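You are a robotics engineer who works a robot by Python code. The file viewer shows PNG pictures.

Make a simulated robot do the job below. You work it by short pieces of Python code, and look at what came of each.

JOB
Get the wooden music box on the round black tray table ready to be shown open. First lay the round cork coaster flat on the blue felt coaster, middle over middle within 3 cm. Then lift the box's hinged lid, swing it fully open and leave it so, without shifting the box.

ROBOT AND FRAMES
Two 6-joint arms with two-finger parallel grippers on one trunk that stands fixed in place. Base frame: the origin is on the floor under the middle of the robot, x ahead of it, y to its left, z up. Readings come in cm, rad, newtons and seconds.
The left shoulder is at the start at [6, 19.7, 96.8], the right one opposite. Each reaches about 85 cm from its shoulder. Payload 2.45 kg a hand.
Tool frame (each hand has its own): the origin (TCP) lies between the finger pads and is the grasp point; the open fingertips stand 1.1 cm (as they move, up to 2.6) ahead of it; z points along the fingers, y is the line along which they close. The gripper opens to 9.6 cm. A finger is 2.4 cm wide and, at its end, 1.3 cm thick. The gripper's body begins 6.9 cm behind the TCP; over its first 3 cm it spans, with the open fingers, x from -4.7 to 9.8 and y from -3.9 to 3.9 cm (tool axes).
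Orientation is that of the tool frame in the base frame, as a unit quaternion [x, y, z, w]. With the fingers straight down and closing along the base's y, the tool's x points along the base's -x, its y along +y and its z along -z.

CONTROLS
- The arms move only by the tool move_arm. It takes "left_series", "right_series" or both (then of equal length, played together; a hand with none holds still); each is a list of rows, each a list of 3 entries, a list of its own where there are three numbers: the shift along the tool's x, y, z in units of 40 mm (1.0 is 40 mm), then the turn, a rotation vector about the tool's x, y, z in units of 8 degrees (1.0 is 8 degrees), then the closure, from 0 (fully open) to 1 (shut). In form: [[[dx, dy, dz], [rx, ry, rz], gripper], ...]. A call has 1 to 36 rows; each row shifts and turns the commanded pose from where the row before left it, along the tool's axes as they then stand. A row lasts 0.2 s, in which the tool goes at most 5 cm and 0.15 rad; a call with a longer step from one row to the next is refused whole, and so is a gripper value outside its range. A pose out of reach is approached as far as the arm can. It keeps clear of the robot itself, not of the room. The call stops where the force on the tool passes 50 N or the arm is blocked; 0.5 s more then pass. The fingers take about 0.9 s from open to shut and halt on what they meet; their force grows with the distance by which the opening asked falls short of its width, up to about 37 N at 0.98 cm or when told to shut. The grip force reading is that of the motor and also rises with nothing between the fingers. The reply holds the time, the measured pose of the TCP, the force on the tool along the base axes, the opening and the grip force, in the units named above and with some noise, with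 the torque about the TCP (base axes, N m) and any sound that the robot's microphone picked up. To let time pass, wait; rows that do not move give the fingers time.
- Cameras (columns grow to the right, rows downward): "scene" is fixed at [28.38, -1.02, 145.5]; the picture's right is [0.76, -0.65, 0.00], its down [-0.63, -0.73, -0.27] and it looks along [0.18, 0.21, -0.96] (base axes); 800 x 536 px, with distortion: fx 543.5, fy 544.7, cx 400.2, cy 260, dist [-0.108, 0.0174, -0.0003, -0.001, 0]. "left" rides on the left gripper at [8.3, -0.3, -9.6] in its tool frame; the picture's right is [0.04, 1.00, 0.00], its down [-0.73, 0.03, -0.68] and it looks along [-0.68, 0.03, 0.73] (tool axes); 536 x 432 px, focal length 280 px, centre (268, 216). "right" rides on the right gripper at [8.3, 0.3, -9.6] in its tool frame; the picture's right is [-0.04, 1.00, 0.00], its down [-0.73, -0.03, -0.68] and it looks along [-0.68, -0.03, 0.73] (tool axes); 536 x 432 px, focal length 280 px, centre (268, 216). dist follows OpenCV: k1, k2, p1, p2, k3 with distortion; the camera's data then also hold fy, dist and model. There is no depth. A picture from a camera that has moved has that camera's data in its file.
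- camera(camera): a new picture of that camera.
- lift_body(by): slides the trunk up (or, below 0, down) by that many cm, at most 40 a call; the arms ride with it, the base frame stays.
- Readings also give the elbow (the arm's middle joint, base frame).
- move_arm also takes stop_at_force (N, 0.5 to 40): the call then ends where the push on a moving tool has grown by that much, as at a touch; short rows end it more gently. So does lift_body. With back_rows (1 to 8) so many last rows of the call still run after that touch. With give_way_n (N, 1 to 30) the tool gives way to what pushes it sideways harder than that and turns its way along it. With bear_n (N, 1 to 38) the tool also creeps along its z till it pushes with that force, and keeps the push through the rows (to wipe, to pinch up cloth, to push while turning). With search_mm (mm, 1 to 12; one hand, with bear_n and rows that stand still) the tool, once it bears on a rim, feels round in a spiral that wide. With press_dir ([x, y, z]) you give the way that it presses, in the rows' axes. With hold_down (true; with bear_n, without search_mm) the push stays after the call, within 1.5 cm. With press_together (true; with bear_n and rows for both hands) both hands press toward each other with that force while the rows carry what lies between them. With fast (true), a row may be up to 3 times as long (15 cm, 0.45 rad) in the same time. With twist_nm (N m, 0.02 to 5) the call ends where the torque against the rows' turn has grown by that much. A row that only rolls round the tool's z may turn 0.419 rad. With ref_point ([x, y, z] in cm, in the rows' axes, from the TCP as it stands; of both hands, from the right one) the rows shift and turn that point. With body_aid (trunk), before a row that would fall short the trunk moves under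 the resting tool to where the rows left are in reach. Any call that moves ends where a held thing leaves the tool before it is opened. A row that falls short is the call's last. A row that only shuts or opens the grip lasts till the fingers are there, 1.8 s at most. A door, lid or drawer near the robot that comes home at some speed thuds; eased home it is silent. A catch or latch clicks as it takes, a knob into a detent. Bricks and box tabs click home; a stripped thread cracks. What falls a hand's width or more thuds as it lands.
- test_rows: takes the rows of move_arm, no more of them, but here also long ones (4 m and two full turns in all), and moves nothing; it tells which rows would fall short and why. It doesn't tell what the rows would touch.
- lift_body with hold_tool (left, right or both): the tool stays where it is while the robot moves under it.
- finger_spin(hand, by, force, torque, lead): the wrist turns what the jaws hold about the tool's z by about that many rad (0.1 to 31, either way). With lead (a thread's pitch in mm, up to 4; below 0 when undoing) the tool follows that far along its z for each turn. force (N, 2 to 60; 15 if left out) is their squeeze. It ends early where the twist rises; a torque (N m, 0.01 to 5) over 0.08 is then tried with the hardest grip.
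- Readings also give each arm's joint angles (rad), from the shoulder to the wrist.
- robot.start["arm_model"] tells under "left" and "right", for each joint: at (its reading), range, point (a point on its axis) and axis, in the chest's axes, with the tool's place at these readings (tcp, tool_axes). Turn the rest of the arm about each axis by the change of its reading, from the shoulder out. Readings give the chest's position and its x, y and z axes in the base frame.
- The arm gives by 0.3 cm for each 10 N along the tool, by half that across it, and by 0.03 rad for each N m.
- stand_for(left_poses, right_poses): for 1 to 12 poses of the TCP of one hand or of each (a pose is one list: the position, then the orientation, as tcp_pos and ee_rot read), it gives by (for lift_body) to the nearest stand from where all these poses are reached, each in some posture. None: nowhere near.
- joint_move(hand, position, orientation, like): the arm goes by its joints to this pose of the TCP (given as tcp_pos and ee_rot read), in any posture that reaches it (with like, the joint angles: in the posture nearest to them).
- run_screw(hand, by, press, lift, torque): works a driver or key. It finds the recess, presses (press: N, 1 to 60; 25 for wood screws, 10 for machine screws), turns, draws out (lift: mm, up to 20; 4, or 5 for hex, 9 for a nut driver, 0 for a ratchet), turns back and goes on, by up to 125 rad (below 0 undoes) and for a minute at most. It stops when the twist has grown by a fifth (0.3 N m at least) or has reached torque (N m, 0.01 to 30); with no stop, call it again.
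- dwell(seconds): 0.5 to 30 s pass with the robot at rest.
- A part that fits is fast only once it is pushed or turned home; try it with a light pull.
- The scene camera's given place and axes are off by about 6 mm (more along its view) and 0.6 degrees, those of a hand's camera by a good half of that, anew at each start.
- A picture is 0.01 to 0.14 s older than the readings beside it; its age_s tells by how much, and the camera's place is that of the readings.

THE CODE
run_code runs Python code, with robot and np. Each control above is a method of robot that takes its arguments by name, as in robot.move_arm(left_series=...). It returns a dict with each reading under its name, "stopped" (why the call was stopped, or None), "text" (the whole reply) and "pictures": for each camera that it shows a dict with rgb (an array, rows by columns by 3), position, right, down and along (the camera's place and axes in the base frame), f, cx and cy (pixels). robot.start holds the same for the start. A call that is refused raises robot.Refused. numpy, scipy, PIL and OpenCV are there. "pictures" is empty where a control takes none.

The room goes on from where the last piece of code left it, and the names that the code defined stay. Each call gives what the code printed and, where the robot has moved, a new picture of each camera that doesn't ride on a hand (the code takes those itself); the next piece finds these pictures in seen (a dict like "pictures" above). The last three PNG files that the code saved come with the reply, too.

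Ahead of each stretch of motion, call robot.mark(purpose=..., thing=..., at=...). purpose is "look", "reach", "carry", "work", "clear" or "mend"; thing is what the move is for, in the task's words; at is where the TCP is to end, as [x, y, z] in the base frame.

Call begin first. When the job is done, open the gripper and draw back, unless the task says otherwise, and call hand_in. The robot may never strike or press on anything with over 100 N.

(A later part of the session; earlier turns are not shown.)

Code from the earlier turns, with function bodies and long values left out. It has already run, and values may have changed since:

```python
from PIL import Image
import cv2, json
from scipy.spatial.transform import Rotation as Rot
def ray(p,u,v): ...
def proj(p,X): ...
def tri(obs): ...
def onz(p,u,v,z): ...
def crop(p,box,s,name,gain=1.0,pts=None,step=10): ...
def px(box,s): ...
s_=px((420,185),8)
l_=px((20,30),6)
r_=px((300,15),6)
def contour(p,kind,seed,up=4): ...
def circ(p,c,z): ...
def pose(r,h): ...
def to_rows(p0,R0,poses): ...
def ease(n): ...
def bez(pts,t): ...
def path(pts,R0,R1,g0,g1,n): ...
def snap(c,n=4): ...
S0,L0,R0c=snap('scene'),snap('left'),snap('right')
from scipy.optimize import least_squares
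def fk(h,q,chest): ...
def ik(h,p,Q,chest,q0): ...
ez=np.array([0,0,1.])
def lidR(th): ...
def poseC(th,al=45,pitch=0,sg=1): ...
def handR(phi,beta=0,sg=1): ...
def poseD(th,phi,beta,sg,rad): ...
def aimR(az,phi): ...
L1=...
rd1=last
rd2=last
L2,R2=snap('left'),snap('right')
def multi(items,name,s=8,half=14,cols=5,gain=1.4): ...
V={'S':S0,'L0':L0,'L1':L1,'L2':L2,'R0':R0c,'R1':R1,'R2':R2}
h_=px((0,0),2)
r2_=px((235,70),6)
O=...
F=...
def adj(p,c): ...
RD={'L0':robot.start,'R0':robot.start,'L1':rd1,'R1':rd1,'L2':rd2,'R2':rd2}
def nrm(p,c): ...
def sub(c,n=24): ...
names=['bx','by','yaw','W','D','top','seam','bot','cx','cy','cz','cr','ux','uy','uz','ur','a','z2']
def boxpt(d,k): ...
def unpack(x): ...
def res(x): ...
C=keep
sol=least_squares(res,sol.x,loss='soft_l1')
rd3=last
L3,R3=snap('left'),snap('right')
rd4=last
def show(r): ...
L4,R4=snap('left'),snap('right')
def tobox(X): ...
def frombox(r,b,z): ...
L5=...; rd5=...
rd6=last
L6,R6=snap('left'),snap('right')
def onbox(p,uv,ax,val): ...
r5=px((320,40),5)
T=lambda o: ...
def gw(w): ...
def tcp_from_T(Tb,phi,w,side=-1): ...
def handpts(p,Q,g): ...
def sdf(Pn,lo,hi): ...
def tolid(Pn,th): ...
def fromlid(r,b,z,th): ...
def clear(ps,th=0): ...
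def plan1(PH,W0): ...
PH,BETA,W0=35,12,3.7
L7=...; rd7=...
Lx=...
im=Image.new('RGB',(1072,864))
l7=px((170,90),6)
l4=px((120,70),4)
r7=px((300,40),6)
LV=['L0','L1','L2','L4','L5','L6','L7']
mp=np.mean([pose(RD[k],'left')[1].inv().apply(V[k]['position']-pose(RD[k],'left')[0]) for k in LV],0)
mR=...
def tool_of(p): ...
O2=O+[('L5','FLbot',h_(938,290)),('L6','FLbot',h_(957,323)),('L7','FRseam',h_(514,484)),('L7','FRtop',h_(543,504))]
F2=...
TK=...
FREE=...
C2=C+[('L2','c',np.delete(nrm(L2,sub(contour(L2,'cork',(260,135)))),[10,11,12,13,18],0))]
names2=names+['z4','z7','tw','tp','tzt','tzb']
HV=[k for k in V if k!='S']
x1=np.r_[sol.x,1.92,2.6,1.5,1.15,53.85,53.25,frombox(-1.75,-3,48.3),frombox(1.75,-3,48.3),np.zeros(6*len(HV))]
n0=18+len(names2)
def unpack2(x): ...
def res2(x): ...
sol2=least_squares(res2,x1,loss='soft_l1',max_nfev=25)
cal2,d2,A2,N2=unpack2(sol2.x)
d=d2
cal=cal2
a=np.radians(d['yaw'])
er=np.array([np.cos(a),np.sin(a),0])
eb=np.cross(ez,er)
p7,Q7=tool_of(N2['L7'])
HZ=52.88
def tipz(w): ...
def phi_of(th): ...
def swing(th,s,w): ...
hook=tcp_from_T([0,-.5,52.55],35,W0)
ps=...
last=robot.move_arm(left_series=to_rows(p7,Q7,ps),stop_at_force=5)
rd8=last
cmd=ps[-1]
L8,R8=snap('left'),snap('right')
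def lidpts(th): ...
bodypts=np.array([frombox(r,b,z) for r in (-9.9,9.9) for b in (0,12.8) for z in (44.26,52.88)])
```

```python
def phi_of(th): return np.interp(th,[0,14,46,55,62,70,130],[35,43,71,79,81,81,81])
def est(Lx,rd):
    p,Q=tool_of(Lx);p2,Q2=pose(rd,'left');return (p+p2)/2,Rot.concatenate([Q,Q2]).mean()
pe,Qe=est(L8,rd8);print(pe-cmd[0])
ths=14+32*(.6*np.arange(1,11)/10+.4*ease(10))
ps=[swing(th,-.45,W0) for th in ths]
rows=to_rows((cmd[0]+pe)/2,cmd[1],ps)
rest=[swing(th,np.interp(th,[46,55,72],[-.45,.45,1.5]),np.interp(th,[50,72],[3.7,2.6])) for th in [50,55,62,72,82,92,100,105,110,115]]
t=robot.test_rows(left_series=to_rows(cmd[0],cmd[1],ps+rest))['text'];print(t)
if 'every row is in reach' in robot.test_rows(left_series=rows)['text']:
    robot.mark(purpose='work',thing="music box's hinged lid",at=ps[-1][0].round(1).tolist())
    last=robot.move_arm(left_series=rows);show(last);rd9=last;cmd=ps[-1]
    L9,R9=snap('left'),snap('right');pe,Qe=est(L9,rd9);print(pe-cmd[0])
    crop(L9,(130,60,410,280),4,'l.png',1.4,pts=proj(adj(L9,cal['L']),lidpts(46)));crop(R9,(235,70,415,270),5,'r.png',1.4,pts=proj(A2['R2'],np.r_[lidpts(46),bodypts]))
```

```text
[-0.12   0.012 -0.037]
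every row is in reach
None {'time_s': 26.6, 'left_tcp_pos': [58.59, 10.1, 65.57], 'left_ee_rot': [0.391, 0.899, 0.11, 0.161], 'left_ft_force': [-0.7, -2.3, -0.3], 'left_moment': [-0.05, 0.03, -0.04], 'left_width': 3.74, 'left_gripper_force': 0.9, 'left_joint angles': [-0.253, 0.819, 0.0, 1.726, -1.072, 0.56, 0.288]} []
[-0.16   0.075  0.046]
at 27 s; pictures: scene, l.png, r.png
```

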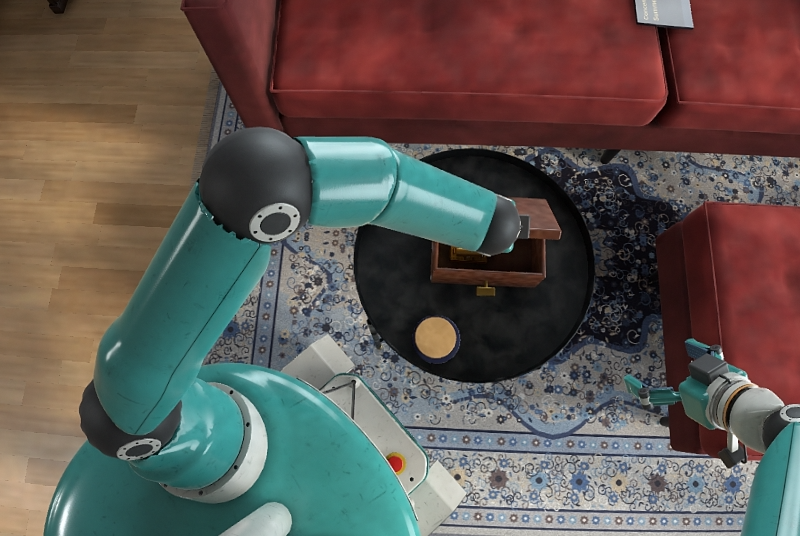

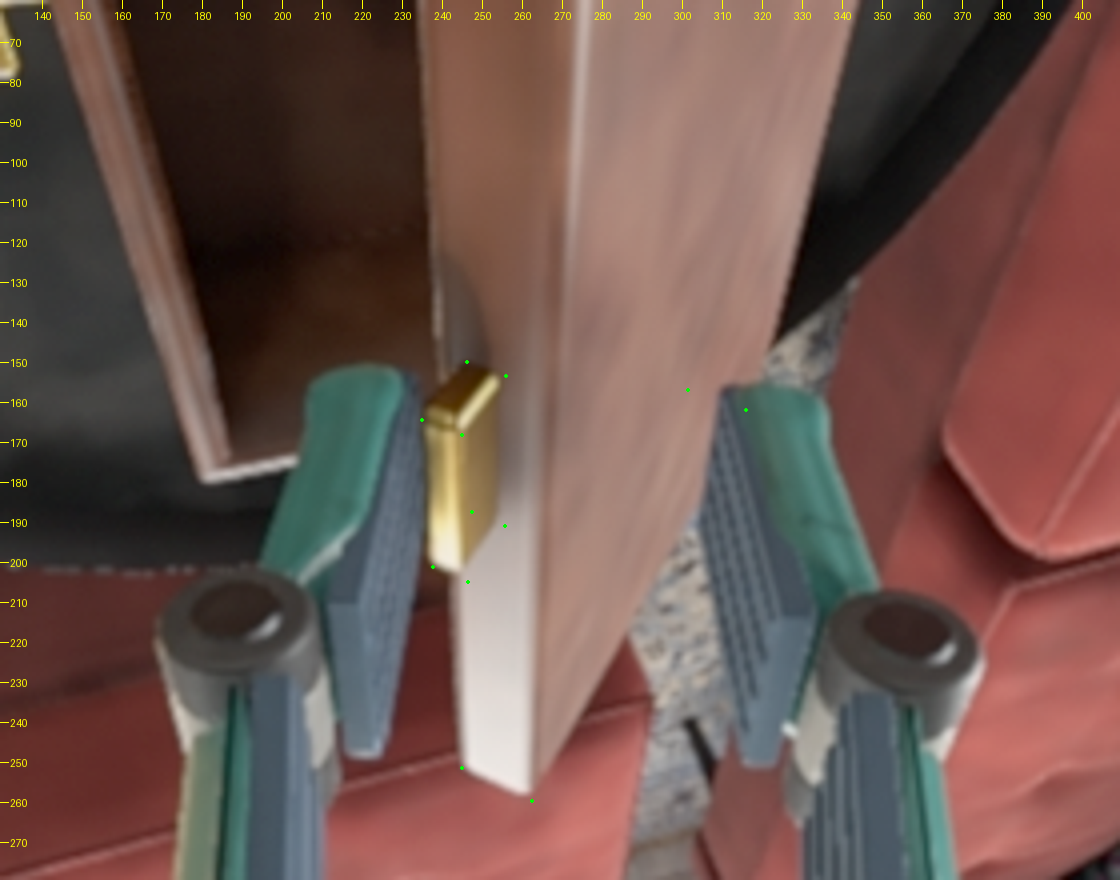

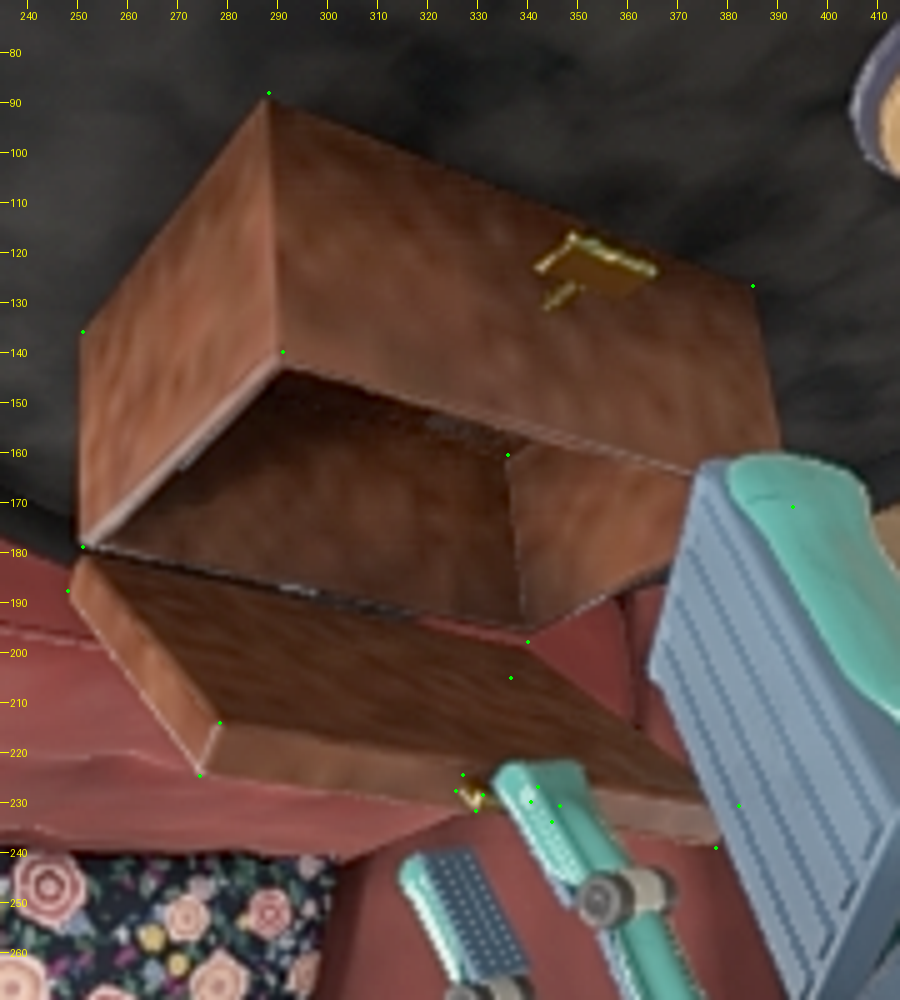

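```python
crop(R9,(240,170,290,235),16,'r.png',1.6,step=5,pts=proj(A2['R2'],np.r_[lidpts(46),bodypts]))
S9=snap('scene');crop(S9,(500,185,575,295),9,'s.png',1.5,pts=proj(A2['S'],np.r_[lidpts(46),bodypts]))
r9=px((235,70),5)
for q in [(81,556),(69,598),(220,724),(201,775),(83,547)]: print(onbox(A2['R2'],r9(*q),0,9.9))
print(tobox(lidpts(46))[4:8])
def shift(a,b,box):
    f=lambda p:cv2.cvtColor(p['rgb'],cv2.COLOR_RGB2GRAY).astype(np.float32)[box[1]:box[3],box[0]:box[2]]
    return cv2.findTransformECC(f(a),f(b),np.eye(2,3,dtype=np.float32),cv2.MOTION_TRANSLATION)[1][:,2]
print(shift(R2,R9,(262,80,325,125)))
```

```text
[ 9.9  12.94 53.16]
[ 9.9  13.93 54.33]
[ 9.9   3.92 62.11]
[ 9.9   5.03 63.23]
[ 9.9  12.77 52.89]
[[ 9.9    3.908 62.088]
 [ 9.9    5.095 63.234]
 [ 9.9   12.8   52.88 ]
 [ 9.9   13.987 54.026]]
[-0.452  0.432]
at 27 s; pictures: r.png, s.png
```

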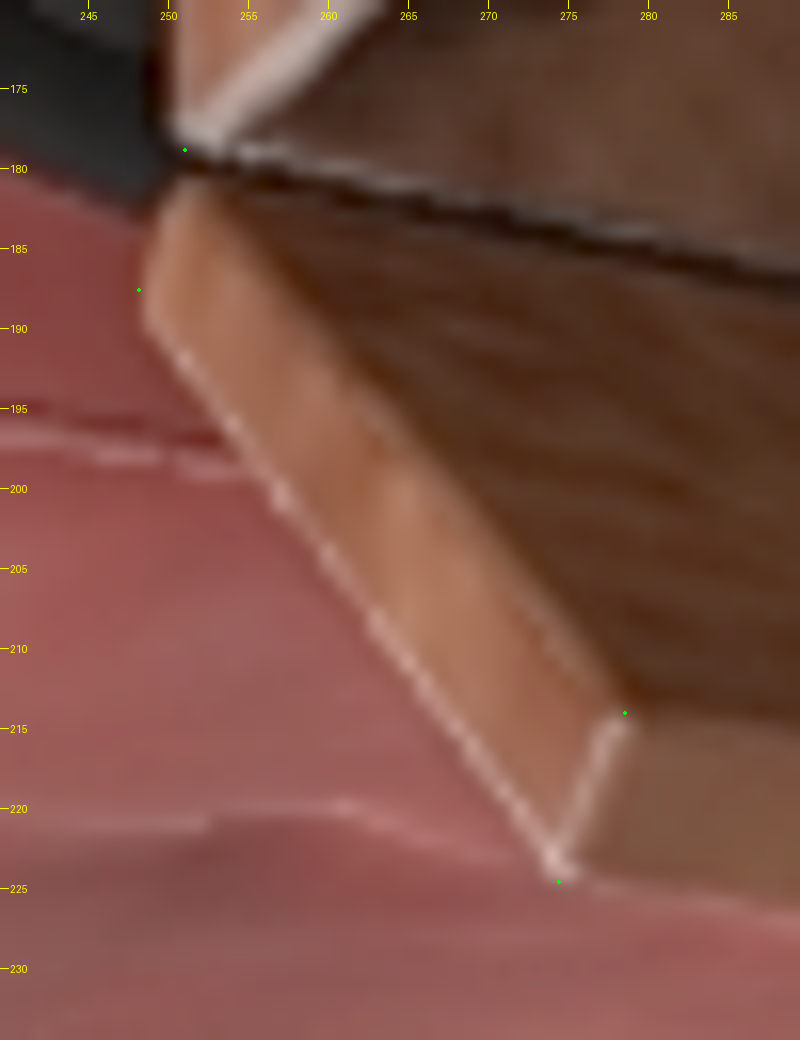

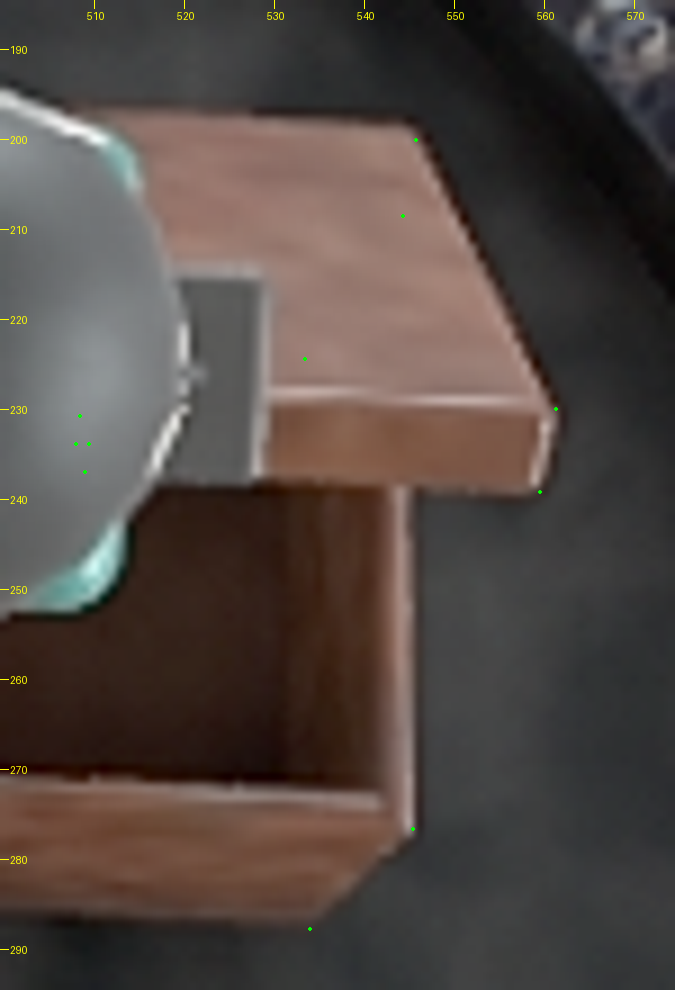

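```python
HB=13.1
print(shift(S0,S9,(425,277,470,290)),shift(R2,R9,(20,10,190,150)))
def phi_of(th): return np.interp(th,[45,54,61,70,130],[71,79,81,81,81])
print(swing(45,-.45,3.7)[0]-cmd[0])
ths=45+43*(.6*np.arange(1,17)/16+.4*ease(16))
ps=[swing(th,np.interp(th,[45,55,74],[-.45,.45,1.5]),np.interp(th,[52,72],[3.7,2.6])) for th in ths]
for th,q in zip(ths,ps): print(round(th,1),tobox(q[0]).round(2),{k:round(float(v),2) for k,v in clear(q,th).items() if k in('lid','tab')})
rows=to_rows((cmd[0]+pe)/2,cmd[1],ps)
t=robot.test_rows(left_series=rows)['text'];print(t)
if 'every row is in reach' in t:
    robot.mark(purpose='work',thing="music box's hinged lid",at=ps[-1][0].round(1).tolist())
    last=robot.move_arm(left_series=rows,stop_at_force=4);show(last);rd10=last;cmd=ps[-1]
    L10,R10=snap('left'),snap('right');pe,Qe=est(L10,rd10);print(pe-cmd[0]);print(shift(R2,R10,(262,80,325,125)))
    crop(L10,(130,60,410,280),4,'l.png',1.4,pts=proj(adj(L10,cal['L']),lidpts(88)));crop(R10,(205,70,415,280),5,'r.png',1.4,pts=proj(A2['R2'],np.r_[lidpts(88),bodypts]))
```

```text
[ 0.056 -0.092] [-0.265  0.336]
[-0.063 -0.063  0.041]
46.8 [-0.55  4.93 65.65] {'lid': 0.07, 'tab': -0.0}
49.0 [-0.55  5.47 65.75] {'lid': 0.09, 'tab': -0.02}
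51.4 [-0.55  6.08 65.84] {'lid': 0.09, 'tab': -0.02}
54.1 [-0.55  6.68 65.9 ] {'lid': 0.07, 'tab': -0.01}
57.1 [-0.55  7.26 66.09] {'lid': 0.03, 'tab': -0.04}
60.1 [-0.55  7.88 66.29] {'lid': -0.05, 'tab': -0.05}
63.3 [-0.55  8.47 66.46] {'lid': -0.01, 'tab': 0.01}
66.5 [-0.56  9.08 66.59] {'lid': -0.04, 'tab': 0.05}
69.7 [-0.56  9.7  66.69] {'lid': -0.07, 'tab': 0.14}
72.9 [-0.56 10.35 66.75] {'lid': -0.05, 'tab': 0.21}
75.9 [-0.56 11.03 66.88] {'lid': -0.06, 'tab': 0.26}
78.9 [-0.56 11.68 67.03] {'lid': -0.07, 'tab': 0.29}
81.6 [-0.56 12.28 67.14] {'lid': -0.08, 'tab': 0.34}
84.0 [-0.56 12.77 67.2 ] {'lid': -0.09, 'tab': 0.4}
86.2 [-0.56 13.21 67.24] {'lid': -0.1, 'tab': 0.45}
88.0 [-0.56 13.57 67.26] {'lid': -0.11, 'tab': 0.5}
every row is in reach
stopped in row 3 (left hand): the force on the tool changed by as much as was asked; the commanded pose now lies on the row's line, as far along as the tool got {'time_s': 27.7, 'left_tcp_pos': [58.98, 10.42, 65.78], 'left_ee_rot': [0.392, 0.903, 0.091, 0.151], 'left_ft_force': [-0.5, -0.1, -0.5], 'left_moment': [-0.03, 0.0, -0.01], 'left_width': 3.74, 'left_gripper_force': 0.0, 'left_joint angles': [-0.232, 0.82, 0.0, 1.684, -0.942, 0.564, 0.147]} ["stopped in row 3 (left hand): the force on the tool changed by as much as was asked; the commanded pose now lies on the row's line, as far along as the tool got"]
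[-6.116 -6.023 -1.499]
[-0.54  0.7 ]
at 28 s; pictures: scene, l.png, r.png
```

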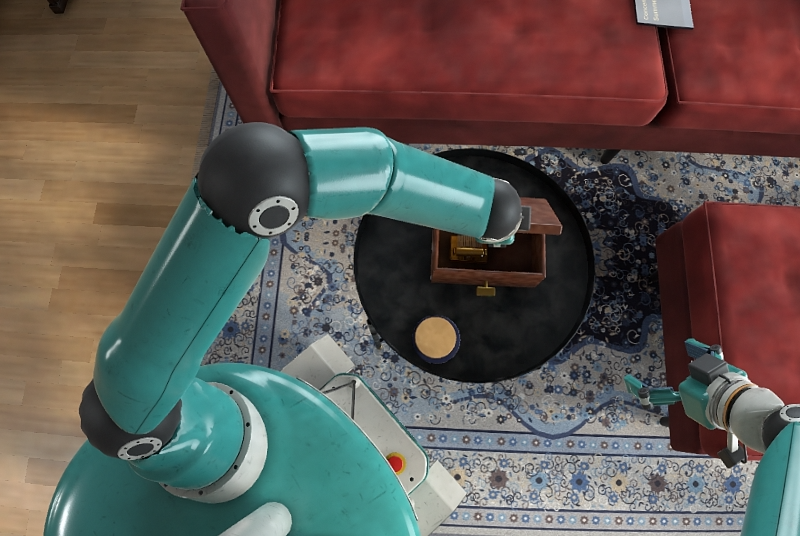

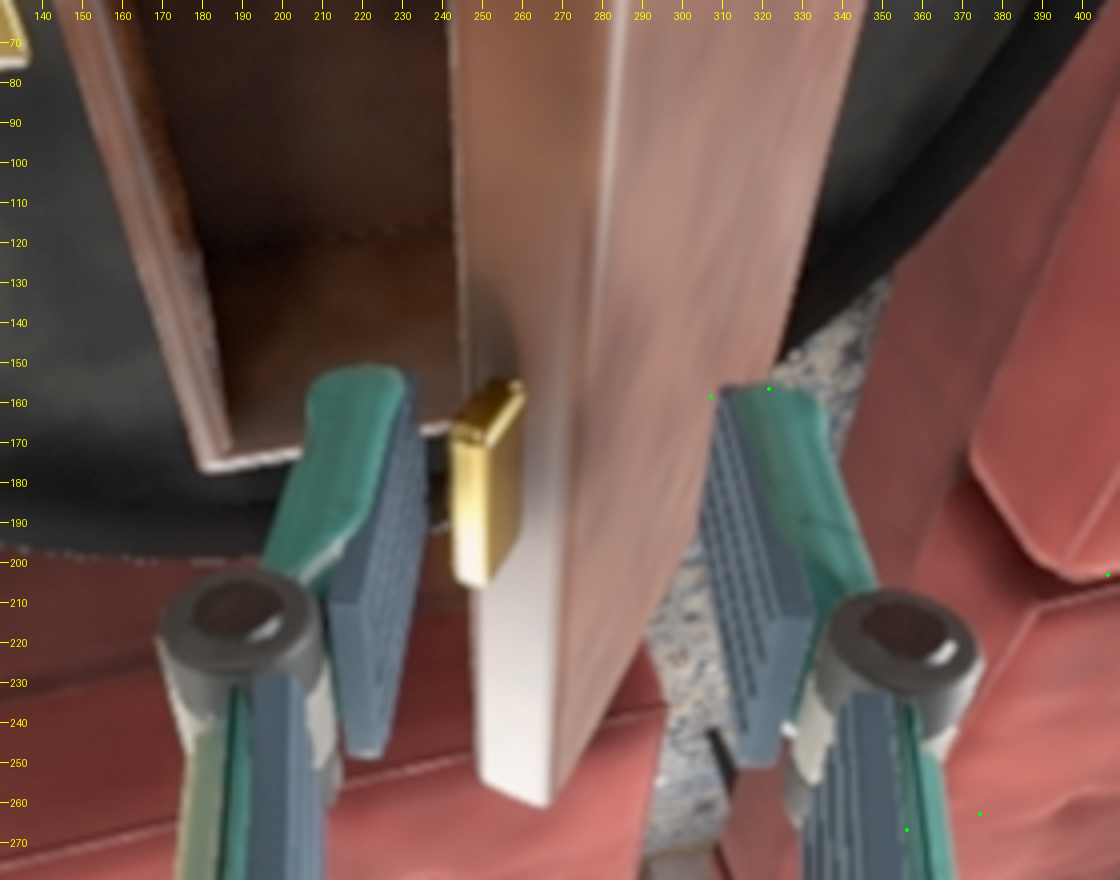

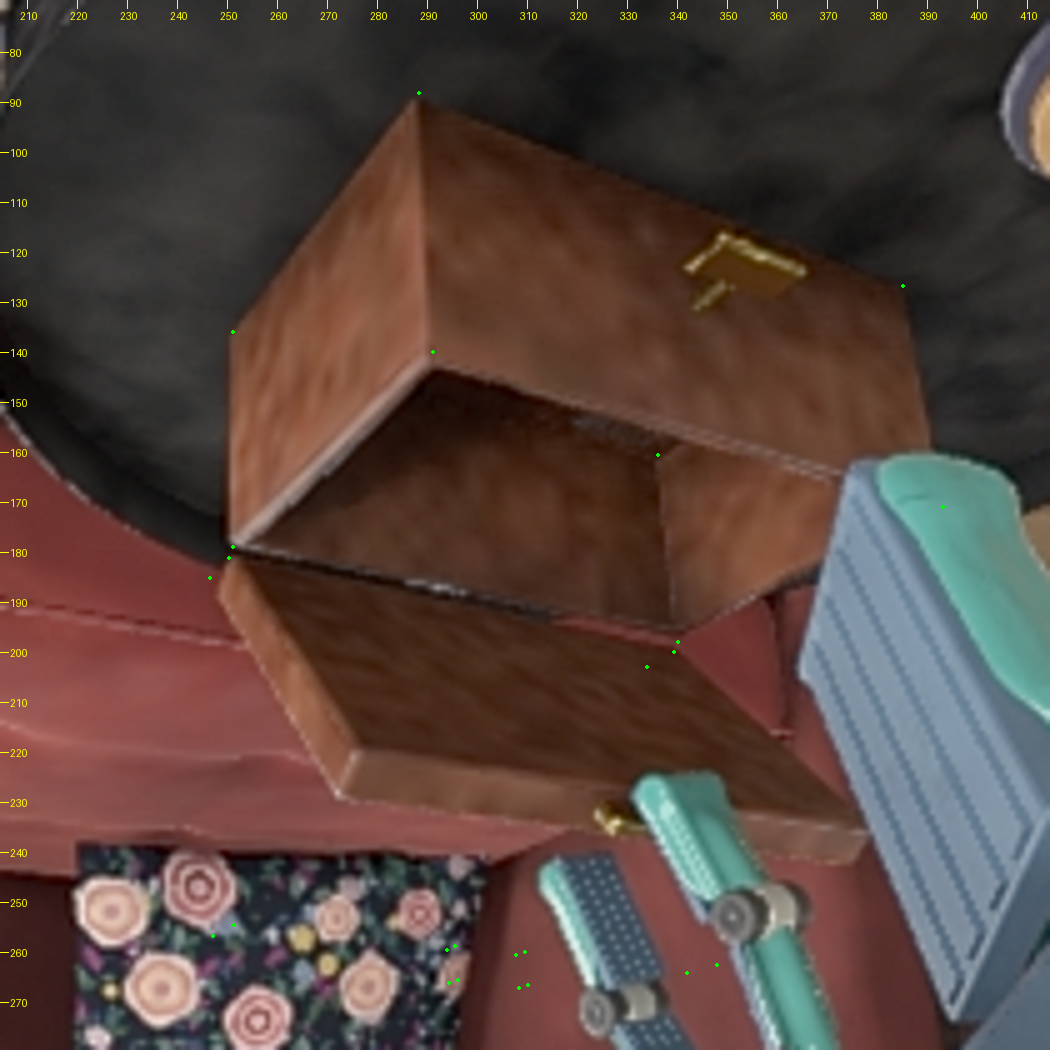

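```python
r10=px((205,70),5)
def lid_angle(p,uv,r=9.9,n=1.65):
    q=onbox(p,uv,0,r);return np.degrees(np.arctan2(q[2]-HZ,HB-q[1])-np.arctan2(n,HB)).round(1),np.hypot(q[2]-HZ,HB-q[1]).round(2)
print(lid_angle(A2['R2'],r10(339,799)),lid_angle(A2['R2'],r10(358,750),n=0))
th0=lid_angle(A2['R2'],r10(339,799))[0]
tip=pe+Qe.apply([0,-1.87,tipz(3.74)]);Tl=tolid(tobox(tip)[None],th0)[0];yv=Qe.apply([0,1,0]);ph0=np.degrees(np.arctan2(yv@eb,yv[2]));print(Tl,ph0)
def phi_of(th): return np.interp(th,[th0,90,130],[ph0,81,81])
ins=[(pe+Qe.apply([0,0,0])+handR(ph0,0).apply([0,0,1.95*f]),handR(ph0,BETA),gw(3.7)) for f in (.15,.5,.85,1)]
ths=th0+(90-th0)*(.6*np.arange(0,14)/13+.4*np.r_[0,ease(13)])
sfun=lambda th:1.55*np.cos(np.radians(np.clip(phi_of(th)-th,0,90)))
ps=ins+[swing(th,sfun(th),3.7) for th in ths]
for th,q in zip([th0]*4+list(ths),ps): print(round(th,1),tolid(tobox(q[0]+q[1].apply([0,-1.85,2.63]))[None],th)[0].round(2),{k:round(float(v),2) for k,v in clear(q,th).items() if k in('lid','tab')})
rows=to_rows(pe,Qe,ps);print(robot.test_rows(left_series=rows)['text'])
```

```text
(np.float64(48.6), np.float64(13.11)) (np.float64(49.0), np.float64(12.94))
[-0.073 -0.385 52.527] 73.60310632477665
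48.6 [-0.08 -0.11 52.42] {'lid': 0.39, 'tab': 0.27}
48.6 [-0.08  0.51 52.13] {'lid': 0.39, 'tab': 0.26}
48.6 [-0.08  1.13 51.85] {'lid': 0.39, 'tab': 0.4}
48.6 [-0.08  1.39 51.72] {'lid': 0.39, 'tab': 0.26}
48.6 [-0.    1.4  52.11] {'lid': 0.07, 'tab': 0.1}
50.8 [-0.    1.42 52.2 ] {'lid': 0.03, 'tab': 0.12}
53.5 [-0.    1.45 52.3 ] {'lid': -0.03, 'tab': 0.11}
56.6 [-0.    1.47 52.39] {'lid': -0.05, 'tab': 0.11}
60.0 [-0.    1.49 52.46] {'lid': -0.06, 'tab': 0.14}
63.6 [-0.    1.51 52.54] {'lid': -0.06, 'tab': 0.18}
67.4 [-0.    1.53 52.62] {'lid': -0.07, 'tab': 0.21}
71.2 [-0.    1.54 52.71] {'lid': -0.07, 'tab': 0.25}
75.0 [-0.    1.55 52.79] {'lid': -0.08, 'tab': 0.28}
78.6 [-0.    1.55 52.87] {'lid': -0.08, 'tab': 0.32}
82.0 [-0.    1.55 52.88] {'lid': -0.09, 'tab': 0.39}
85.1 [-0.    1.55 52.88] {'lid': -0.1, 'tab': 0.46}
87.8 [-0.    1.55 52.88] {'lid': -0.11, 'tab': 0.51}
90.0 [-0.    1.55 52.88] {'lid': -0.12, 'tab': 0.56}
every row is in reach
at 28 s; pictures: scene
```

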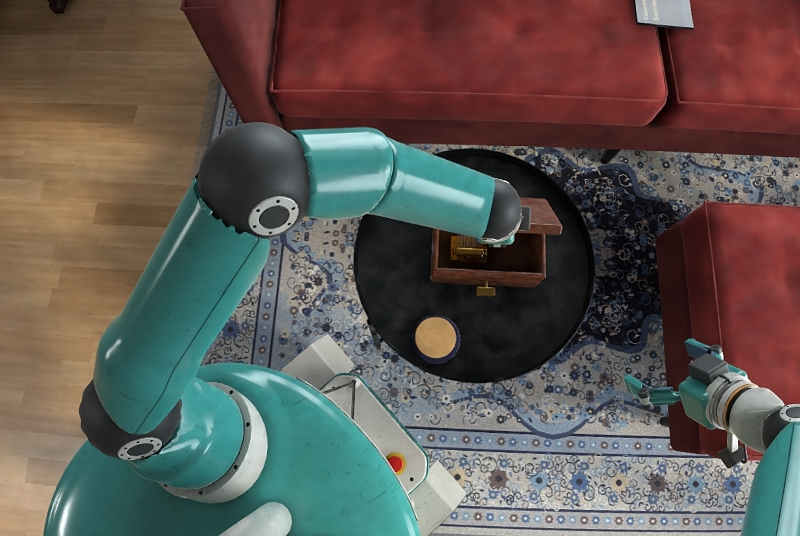

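```python
ps=ins+[swing(th,1.4,3.7) for th in ths]
robot.mark(purpose='work',thing="music box's hinged lid",at=ps[-1][0].round(1).tolist())
last=robot.move_arm(left_series=to_rows(pe,Qe,ps),stop_at_force=4);show(last);cmd=ps[-1]
def look(th):
    global Lx,Rx,Sx,pe,Qe
    Lx,Rx,Sx=snap('left'),snap('right'),snap('scene');pe,Qe=est(Lx,last);print('off',pe-cmd[0]);print('box px',shift(R2,Rx,(262,80,325,125)),'bg',shift(R2,Rx,(20,10,190,150)),'scene',shift(S0,Sx,(425,277,470,290)))
    crop(Lx,(130,60,410,280),4,'l.png',1.4,pts=proj(adj(Lx,cal['L']),lidpts(th)));crop(Rx,(205,70,415,280),5,'r.png',1.4,pts=proj(A2['R2'],np.r_[lidpts(th),bodypts]))
look(90)
```

```text
None {'time_s': 33.0, 'left_tcp_pos': [65.73, 17.18, 67.22], 'left_ee_rot': [0.383, 0.915, 0.025, 0.121], 'left_ft_force': [-0.2, -1.9, 0.5], 'left_moment': [0.01, 0.01, 0.02], 'left_width': 3.74, 'left_gripper_force': 0.1, 'left_joint angles': [-0.058, 0.925, 0.0, 1.236, -0.436, 0.794, -0.499]} []
off [-0.035  0.172 -0.18 ]
box px [-0.418  0.714] bg [-0.248  0.412] scene [ 0.232 -0.15 ]
at 33 s; pictures: scene, l.png, r.png
```

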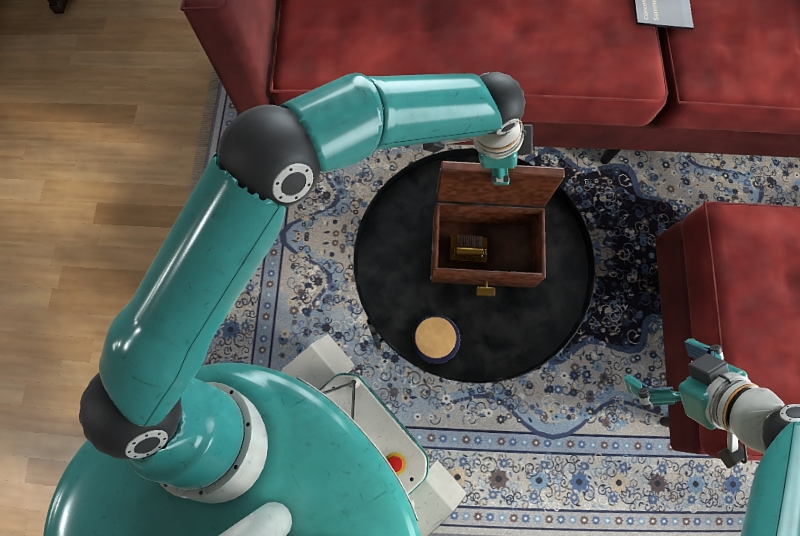

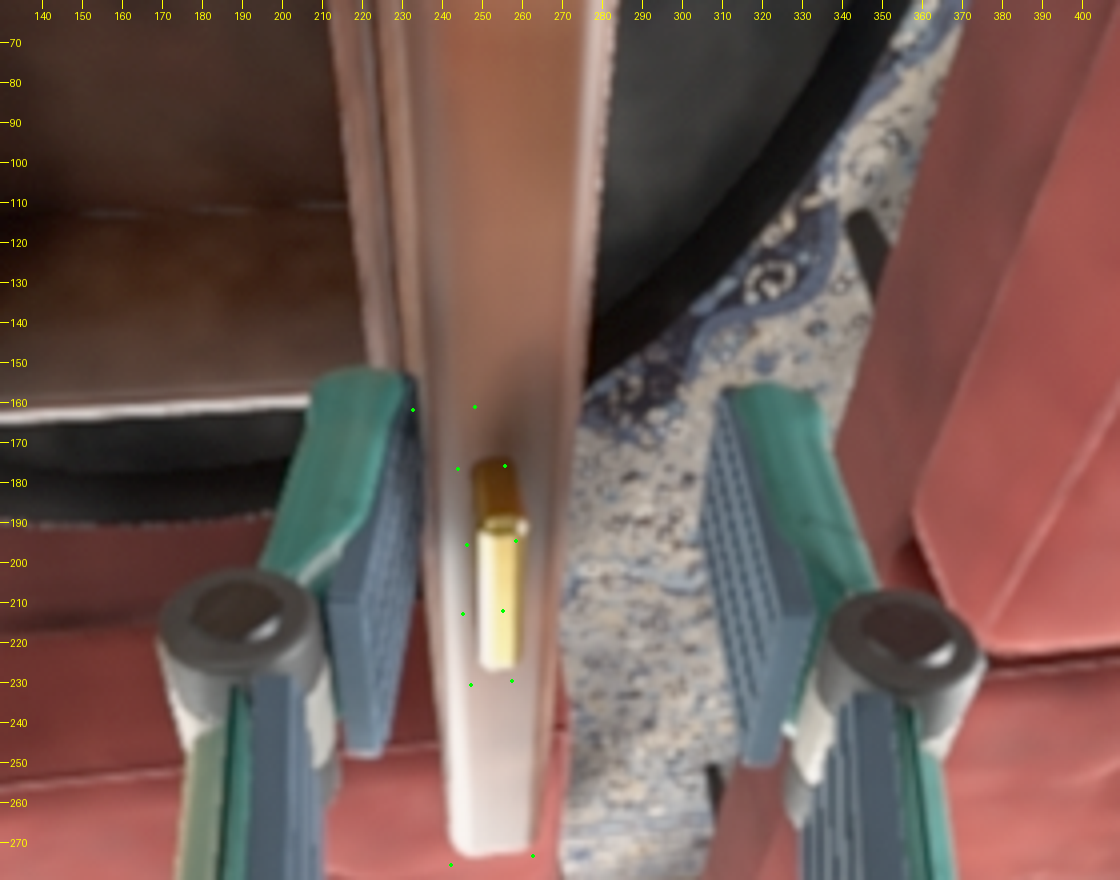

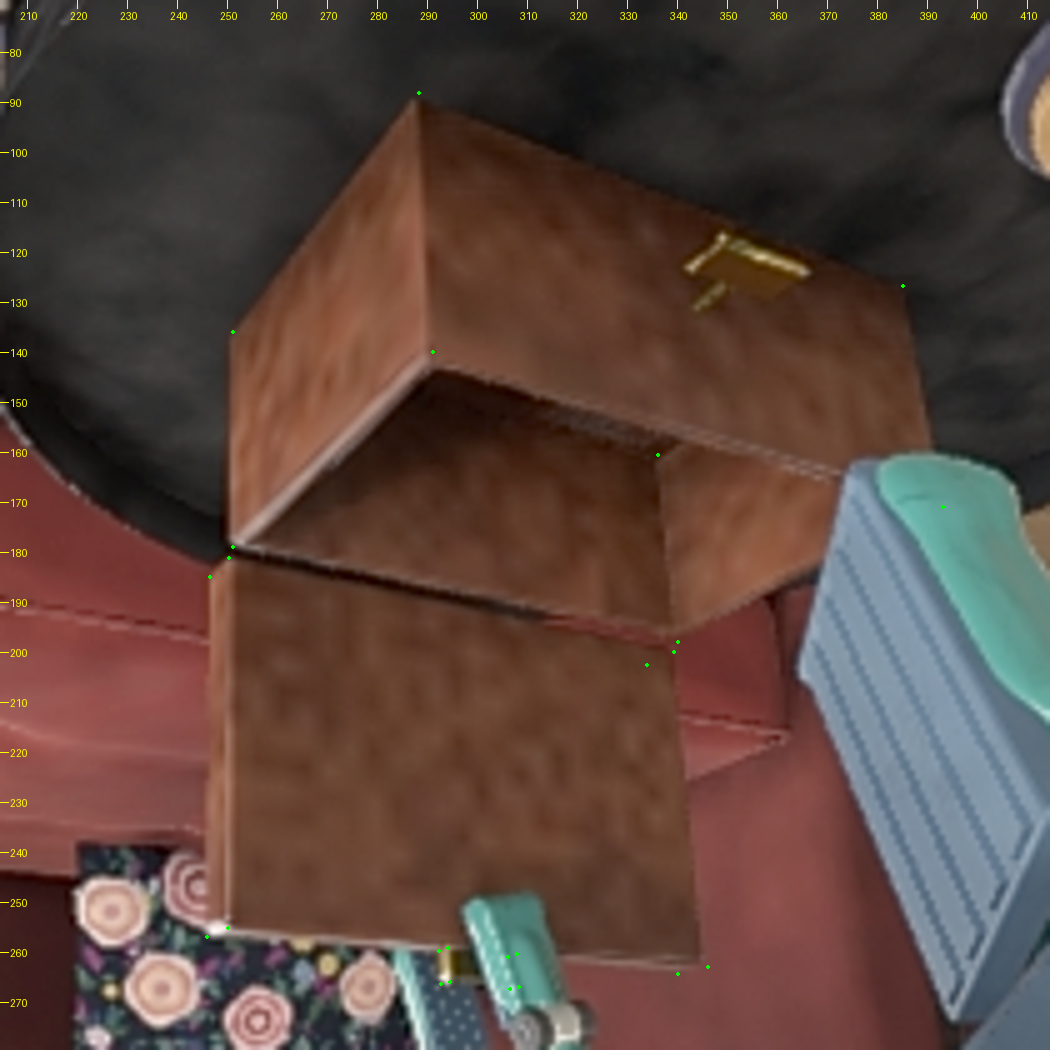

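```python
R90,S90=Rx,Sx
def onward(a,b,step=1.0,f=2.0):
    global last,cmd
    n=int(round((b-a)/step));q0=swing(a,1.4,3.7);ps=[swing(th,1.4,3.7) for th in np.linspace(a,b,n+1)[1:]]
    rows=to_rows(q0[0],q0[1],ps);t=robot.test_rows(left_series=rows)['text']
    if 'every row is in reach' not in t: print(t);return
    robot.mark(purpose='work',thing="music box's hinged lid",at=ps[-1][0].round(1).tolist())
    last=robot.move_arm(left_series=rows,stop_at_force=f);show(last);cmd=ps[-1];look(b)
onward(90,99)
```

```text
None {'time_s': 35.1, 'left_tcp_pos': [67.06, 18.53, 66.96], 'left_ee_rot': [0.383, 0.915, 0.025, 0.121], 'left_ft_force': [-0.7, -0.5, -0.8], 'left_moment': [-0.04, 0.03, 0.0], 'left_width': 3.74, 'left_gripper_force': 0.1, 'left_joint angles': [-0.033, 0.96, 0.0, 1.15, -0.414, 0.829, -0.552]} []
off [-0.021  0.171 -0.309]
box px [-0.454  0.73 ] bg [-0.269  0.411] scene [ 0.279 -0.109]
at 35 s; pictures: scene, l.png, r.png
```

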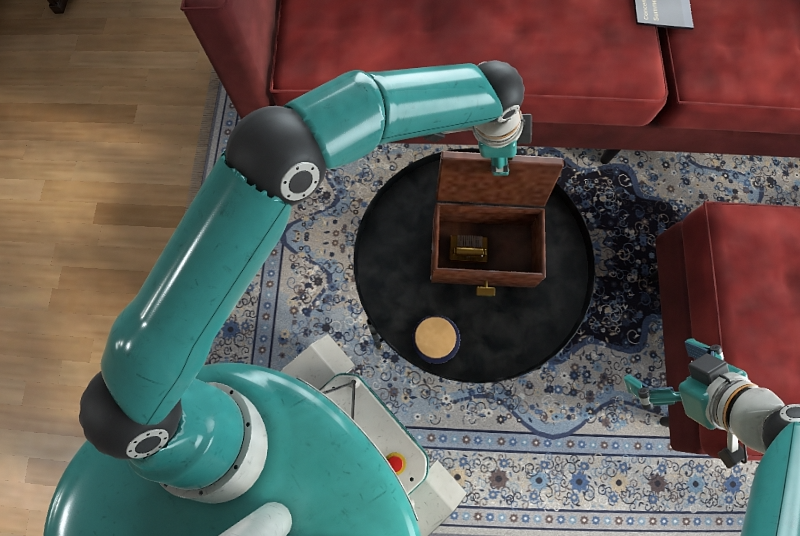

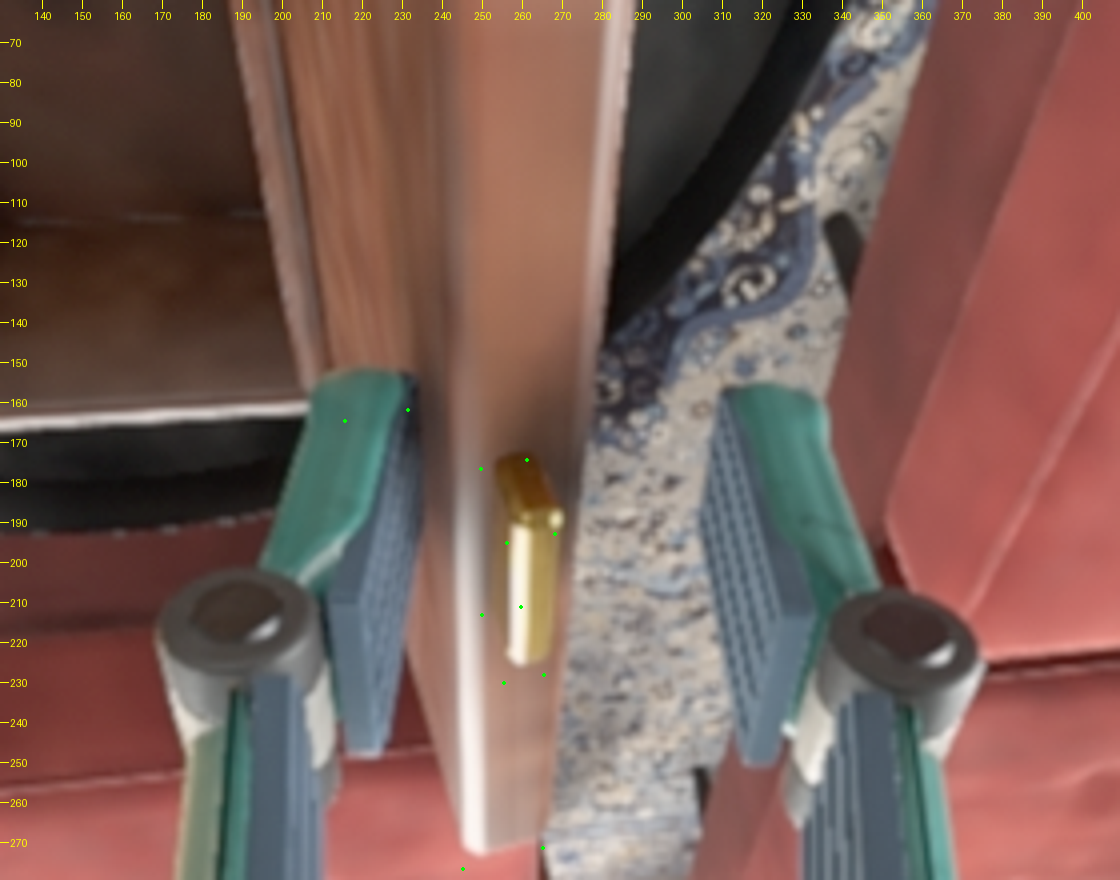

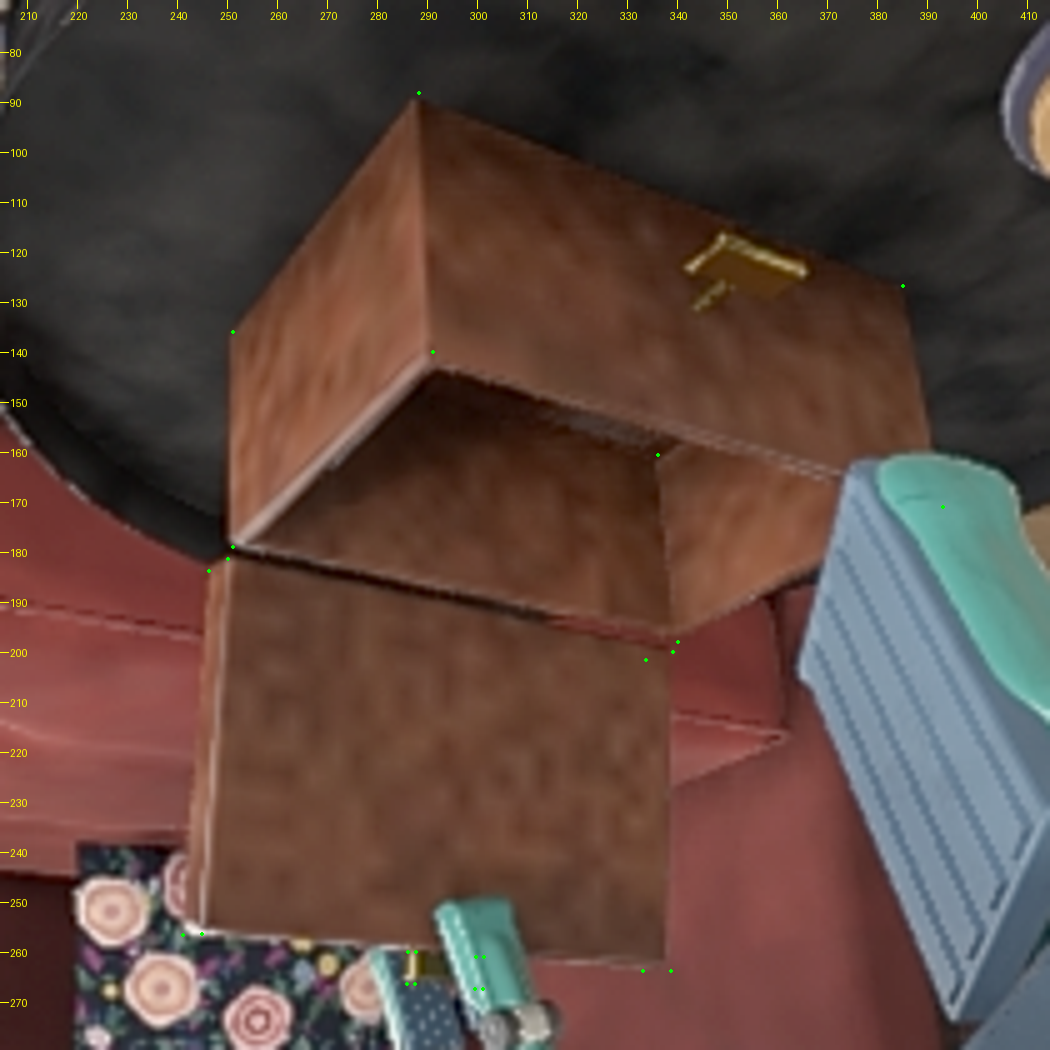

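```python
onward(99,106,step=.9)
```

```text
None {'time_s': 37.0, 'left_tcp_pos': [68.13, 19.53, 66.71], 'left_ee_rot': [0.383, 0.915, 0.025, 0.121], 'left_ft_force': [-0.4, -2.0, -0.4], 'left_moment': [-0.06, 0.04, 0.02], 'left_width': 3.74, 'left_gripper_force': 0.9, 'left_joint angles': [-0.014, 0.995, 0.0, 1.072, -0.393, 0.862, -0.597]} []
off [ 0.023  0.185 -0.203]
box px [-0.871  4.888] bg [-0.242  0.399] scene [ 1.177 -1.133]
at 37 s; pictures: scene, l.png, r.png
```

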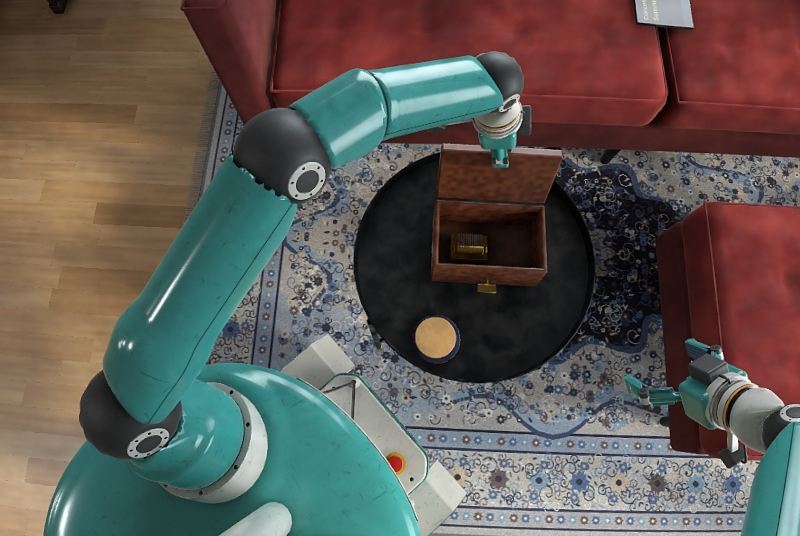

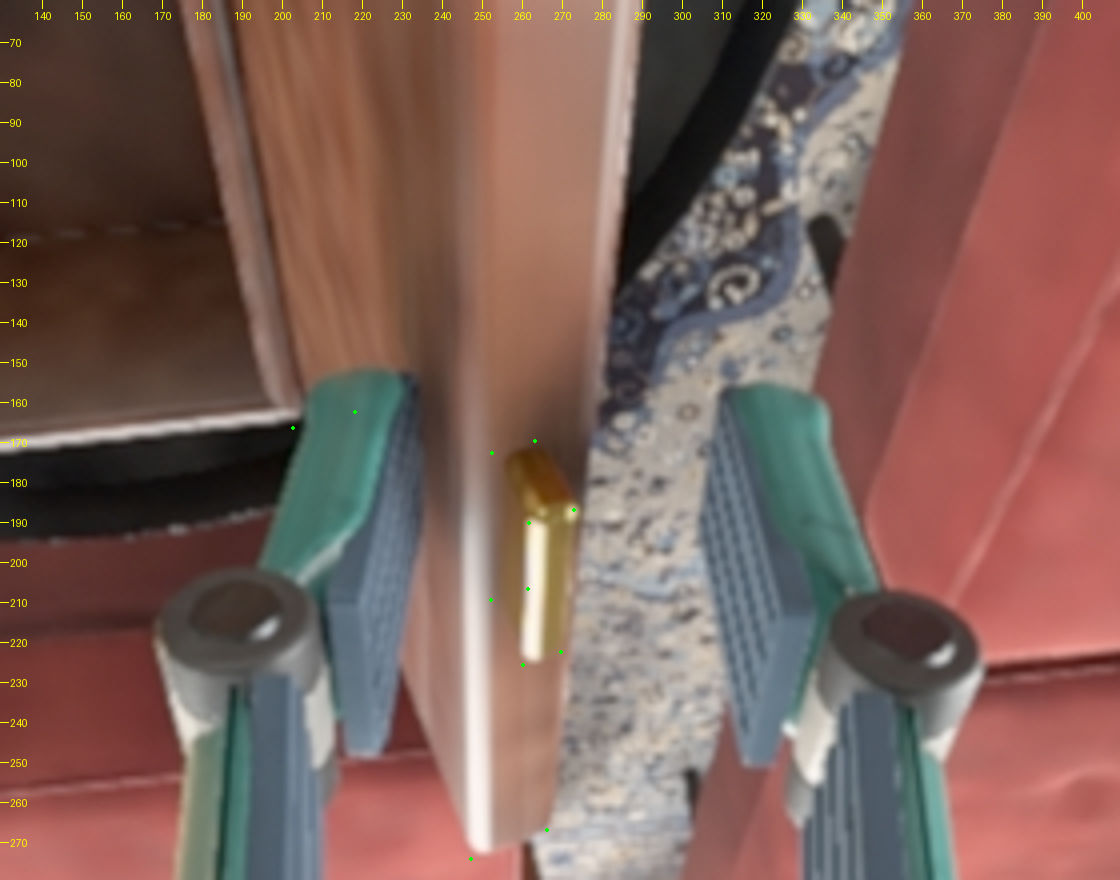

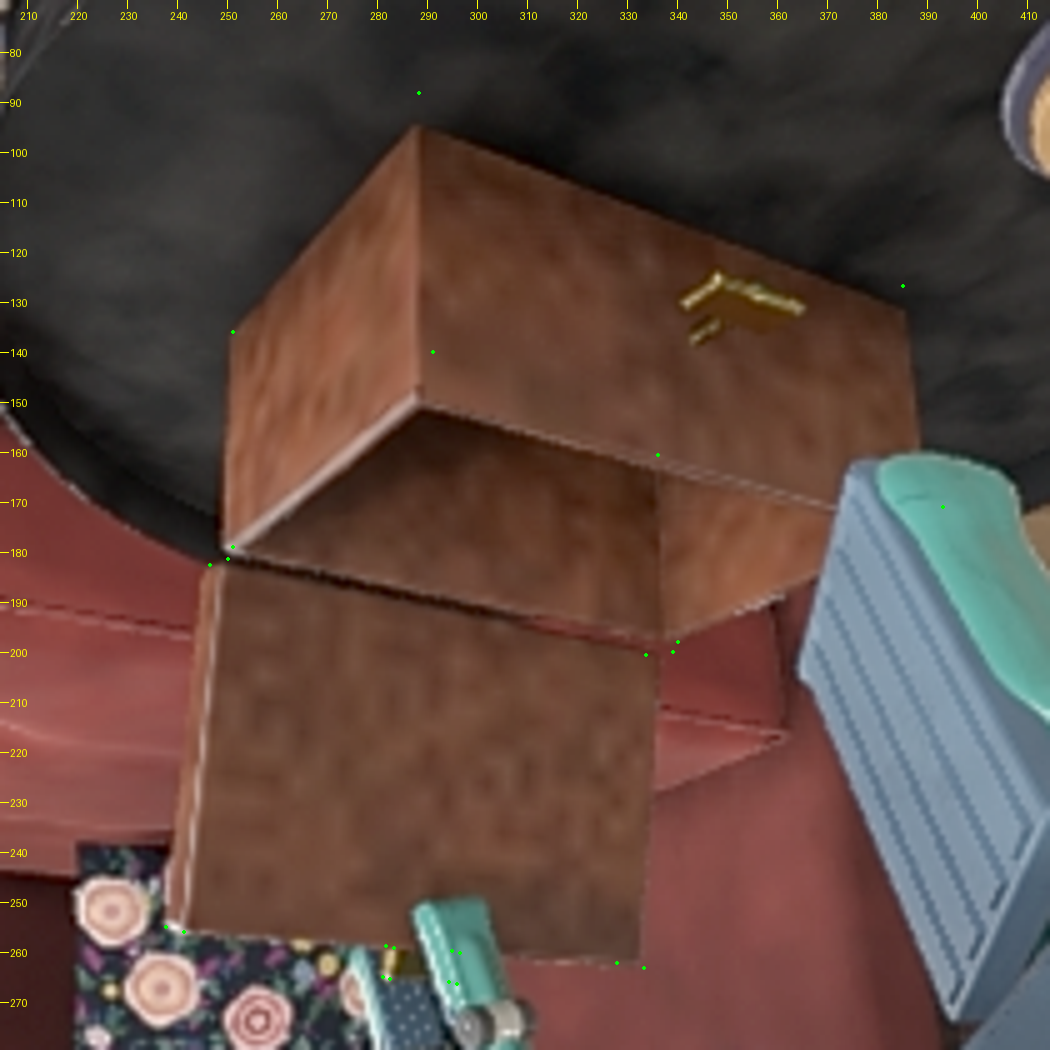

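```python
print(onbox(A2['R2'],r10(417,122),0,9.9),onbox(A2['R2'],r10(230,333),0,9.9),onbox(A2['R2'],r10(418,392),0,9.9))
q0=swing(106,1.4,3.7);ps=[swing(th,1.4,3.7) for th in [105.2,104.2,103.2,102.2,101.3,100.5,99.8,99.1,98.3,97.3]]
robot.mark(purpose='mend',thing="wooden music box",at=ps[-1][0].round(1).tolist())
last=robot.move_arm(left_series=to_rows(q0[0],q0[1],ps));show(last);cmd=ps[-1];look(100)
```

```text
[ 9.9   0.2  45.12] [ 9.9  13.07 44.14] [ 9.9   0.81 53.64]
None {'time_s': 39.3, 'left_tcp_pos': [66.83, 18.25, 67.14], 'left_ee_rot': [0.384, 0.915, 0.026, 0.122], 'left_ft_force': [0.3, 0.0, -0.1], 'left_moment': [-0.01, 0.02, 0.05], 'left_width': 3.74, 'left_gripper_force': 0.0, 'left_joint angles': [-0.038, 0.955, 0.0, 1.166, -0.419, 0.822, -0.543]} []
off [-0.023  0.153 -0.235]
box px [-0.551  0.816] bg [-0.327  0.406] scene [ 0.027 -0.126]
at 39 s; pictures: scene, l.png, r.png
```

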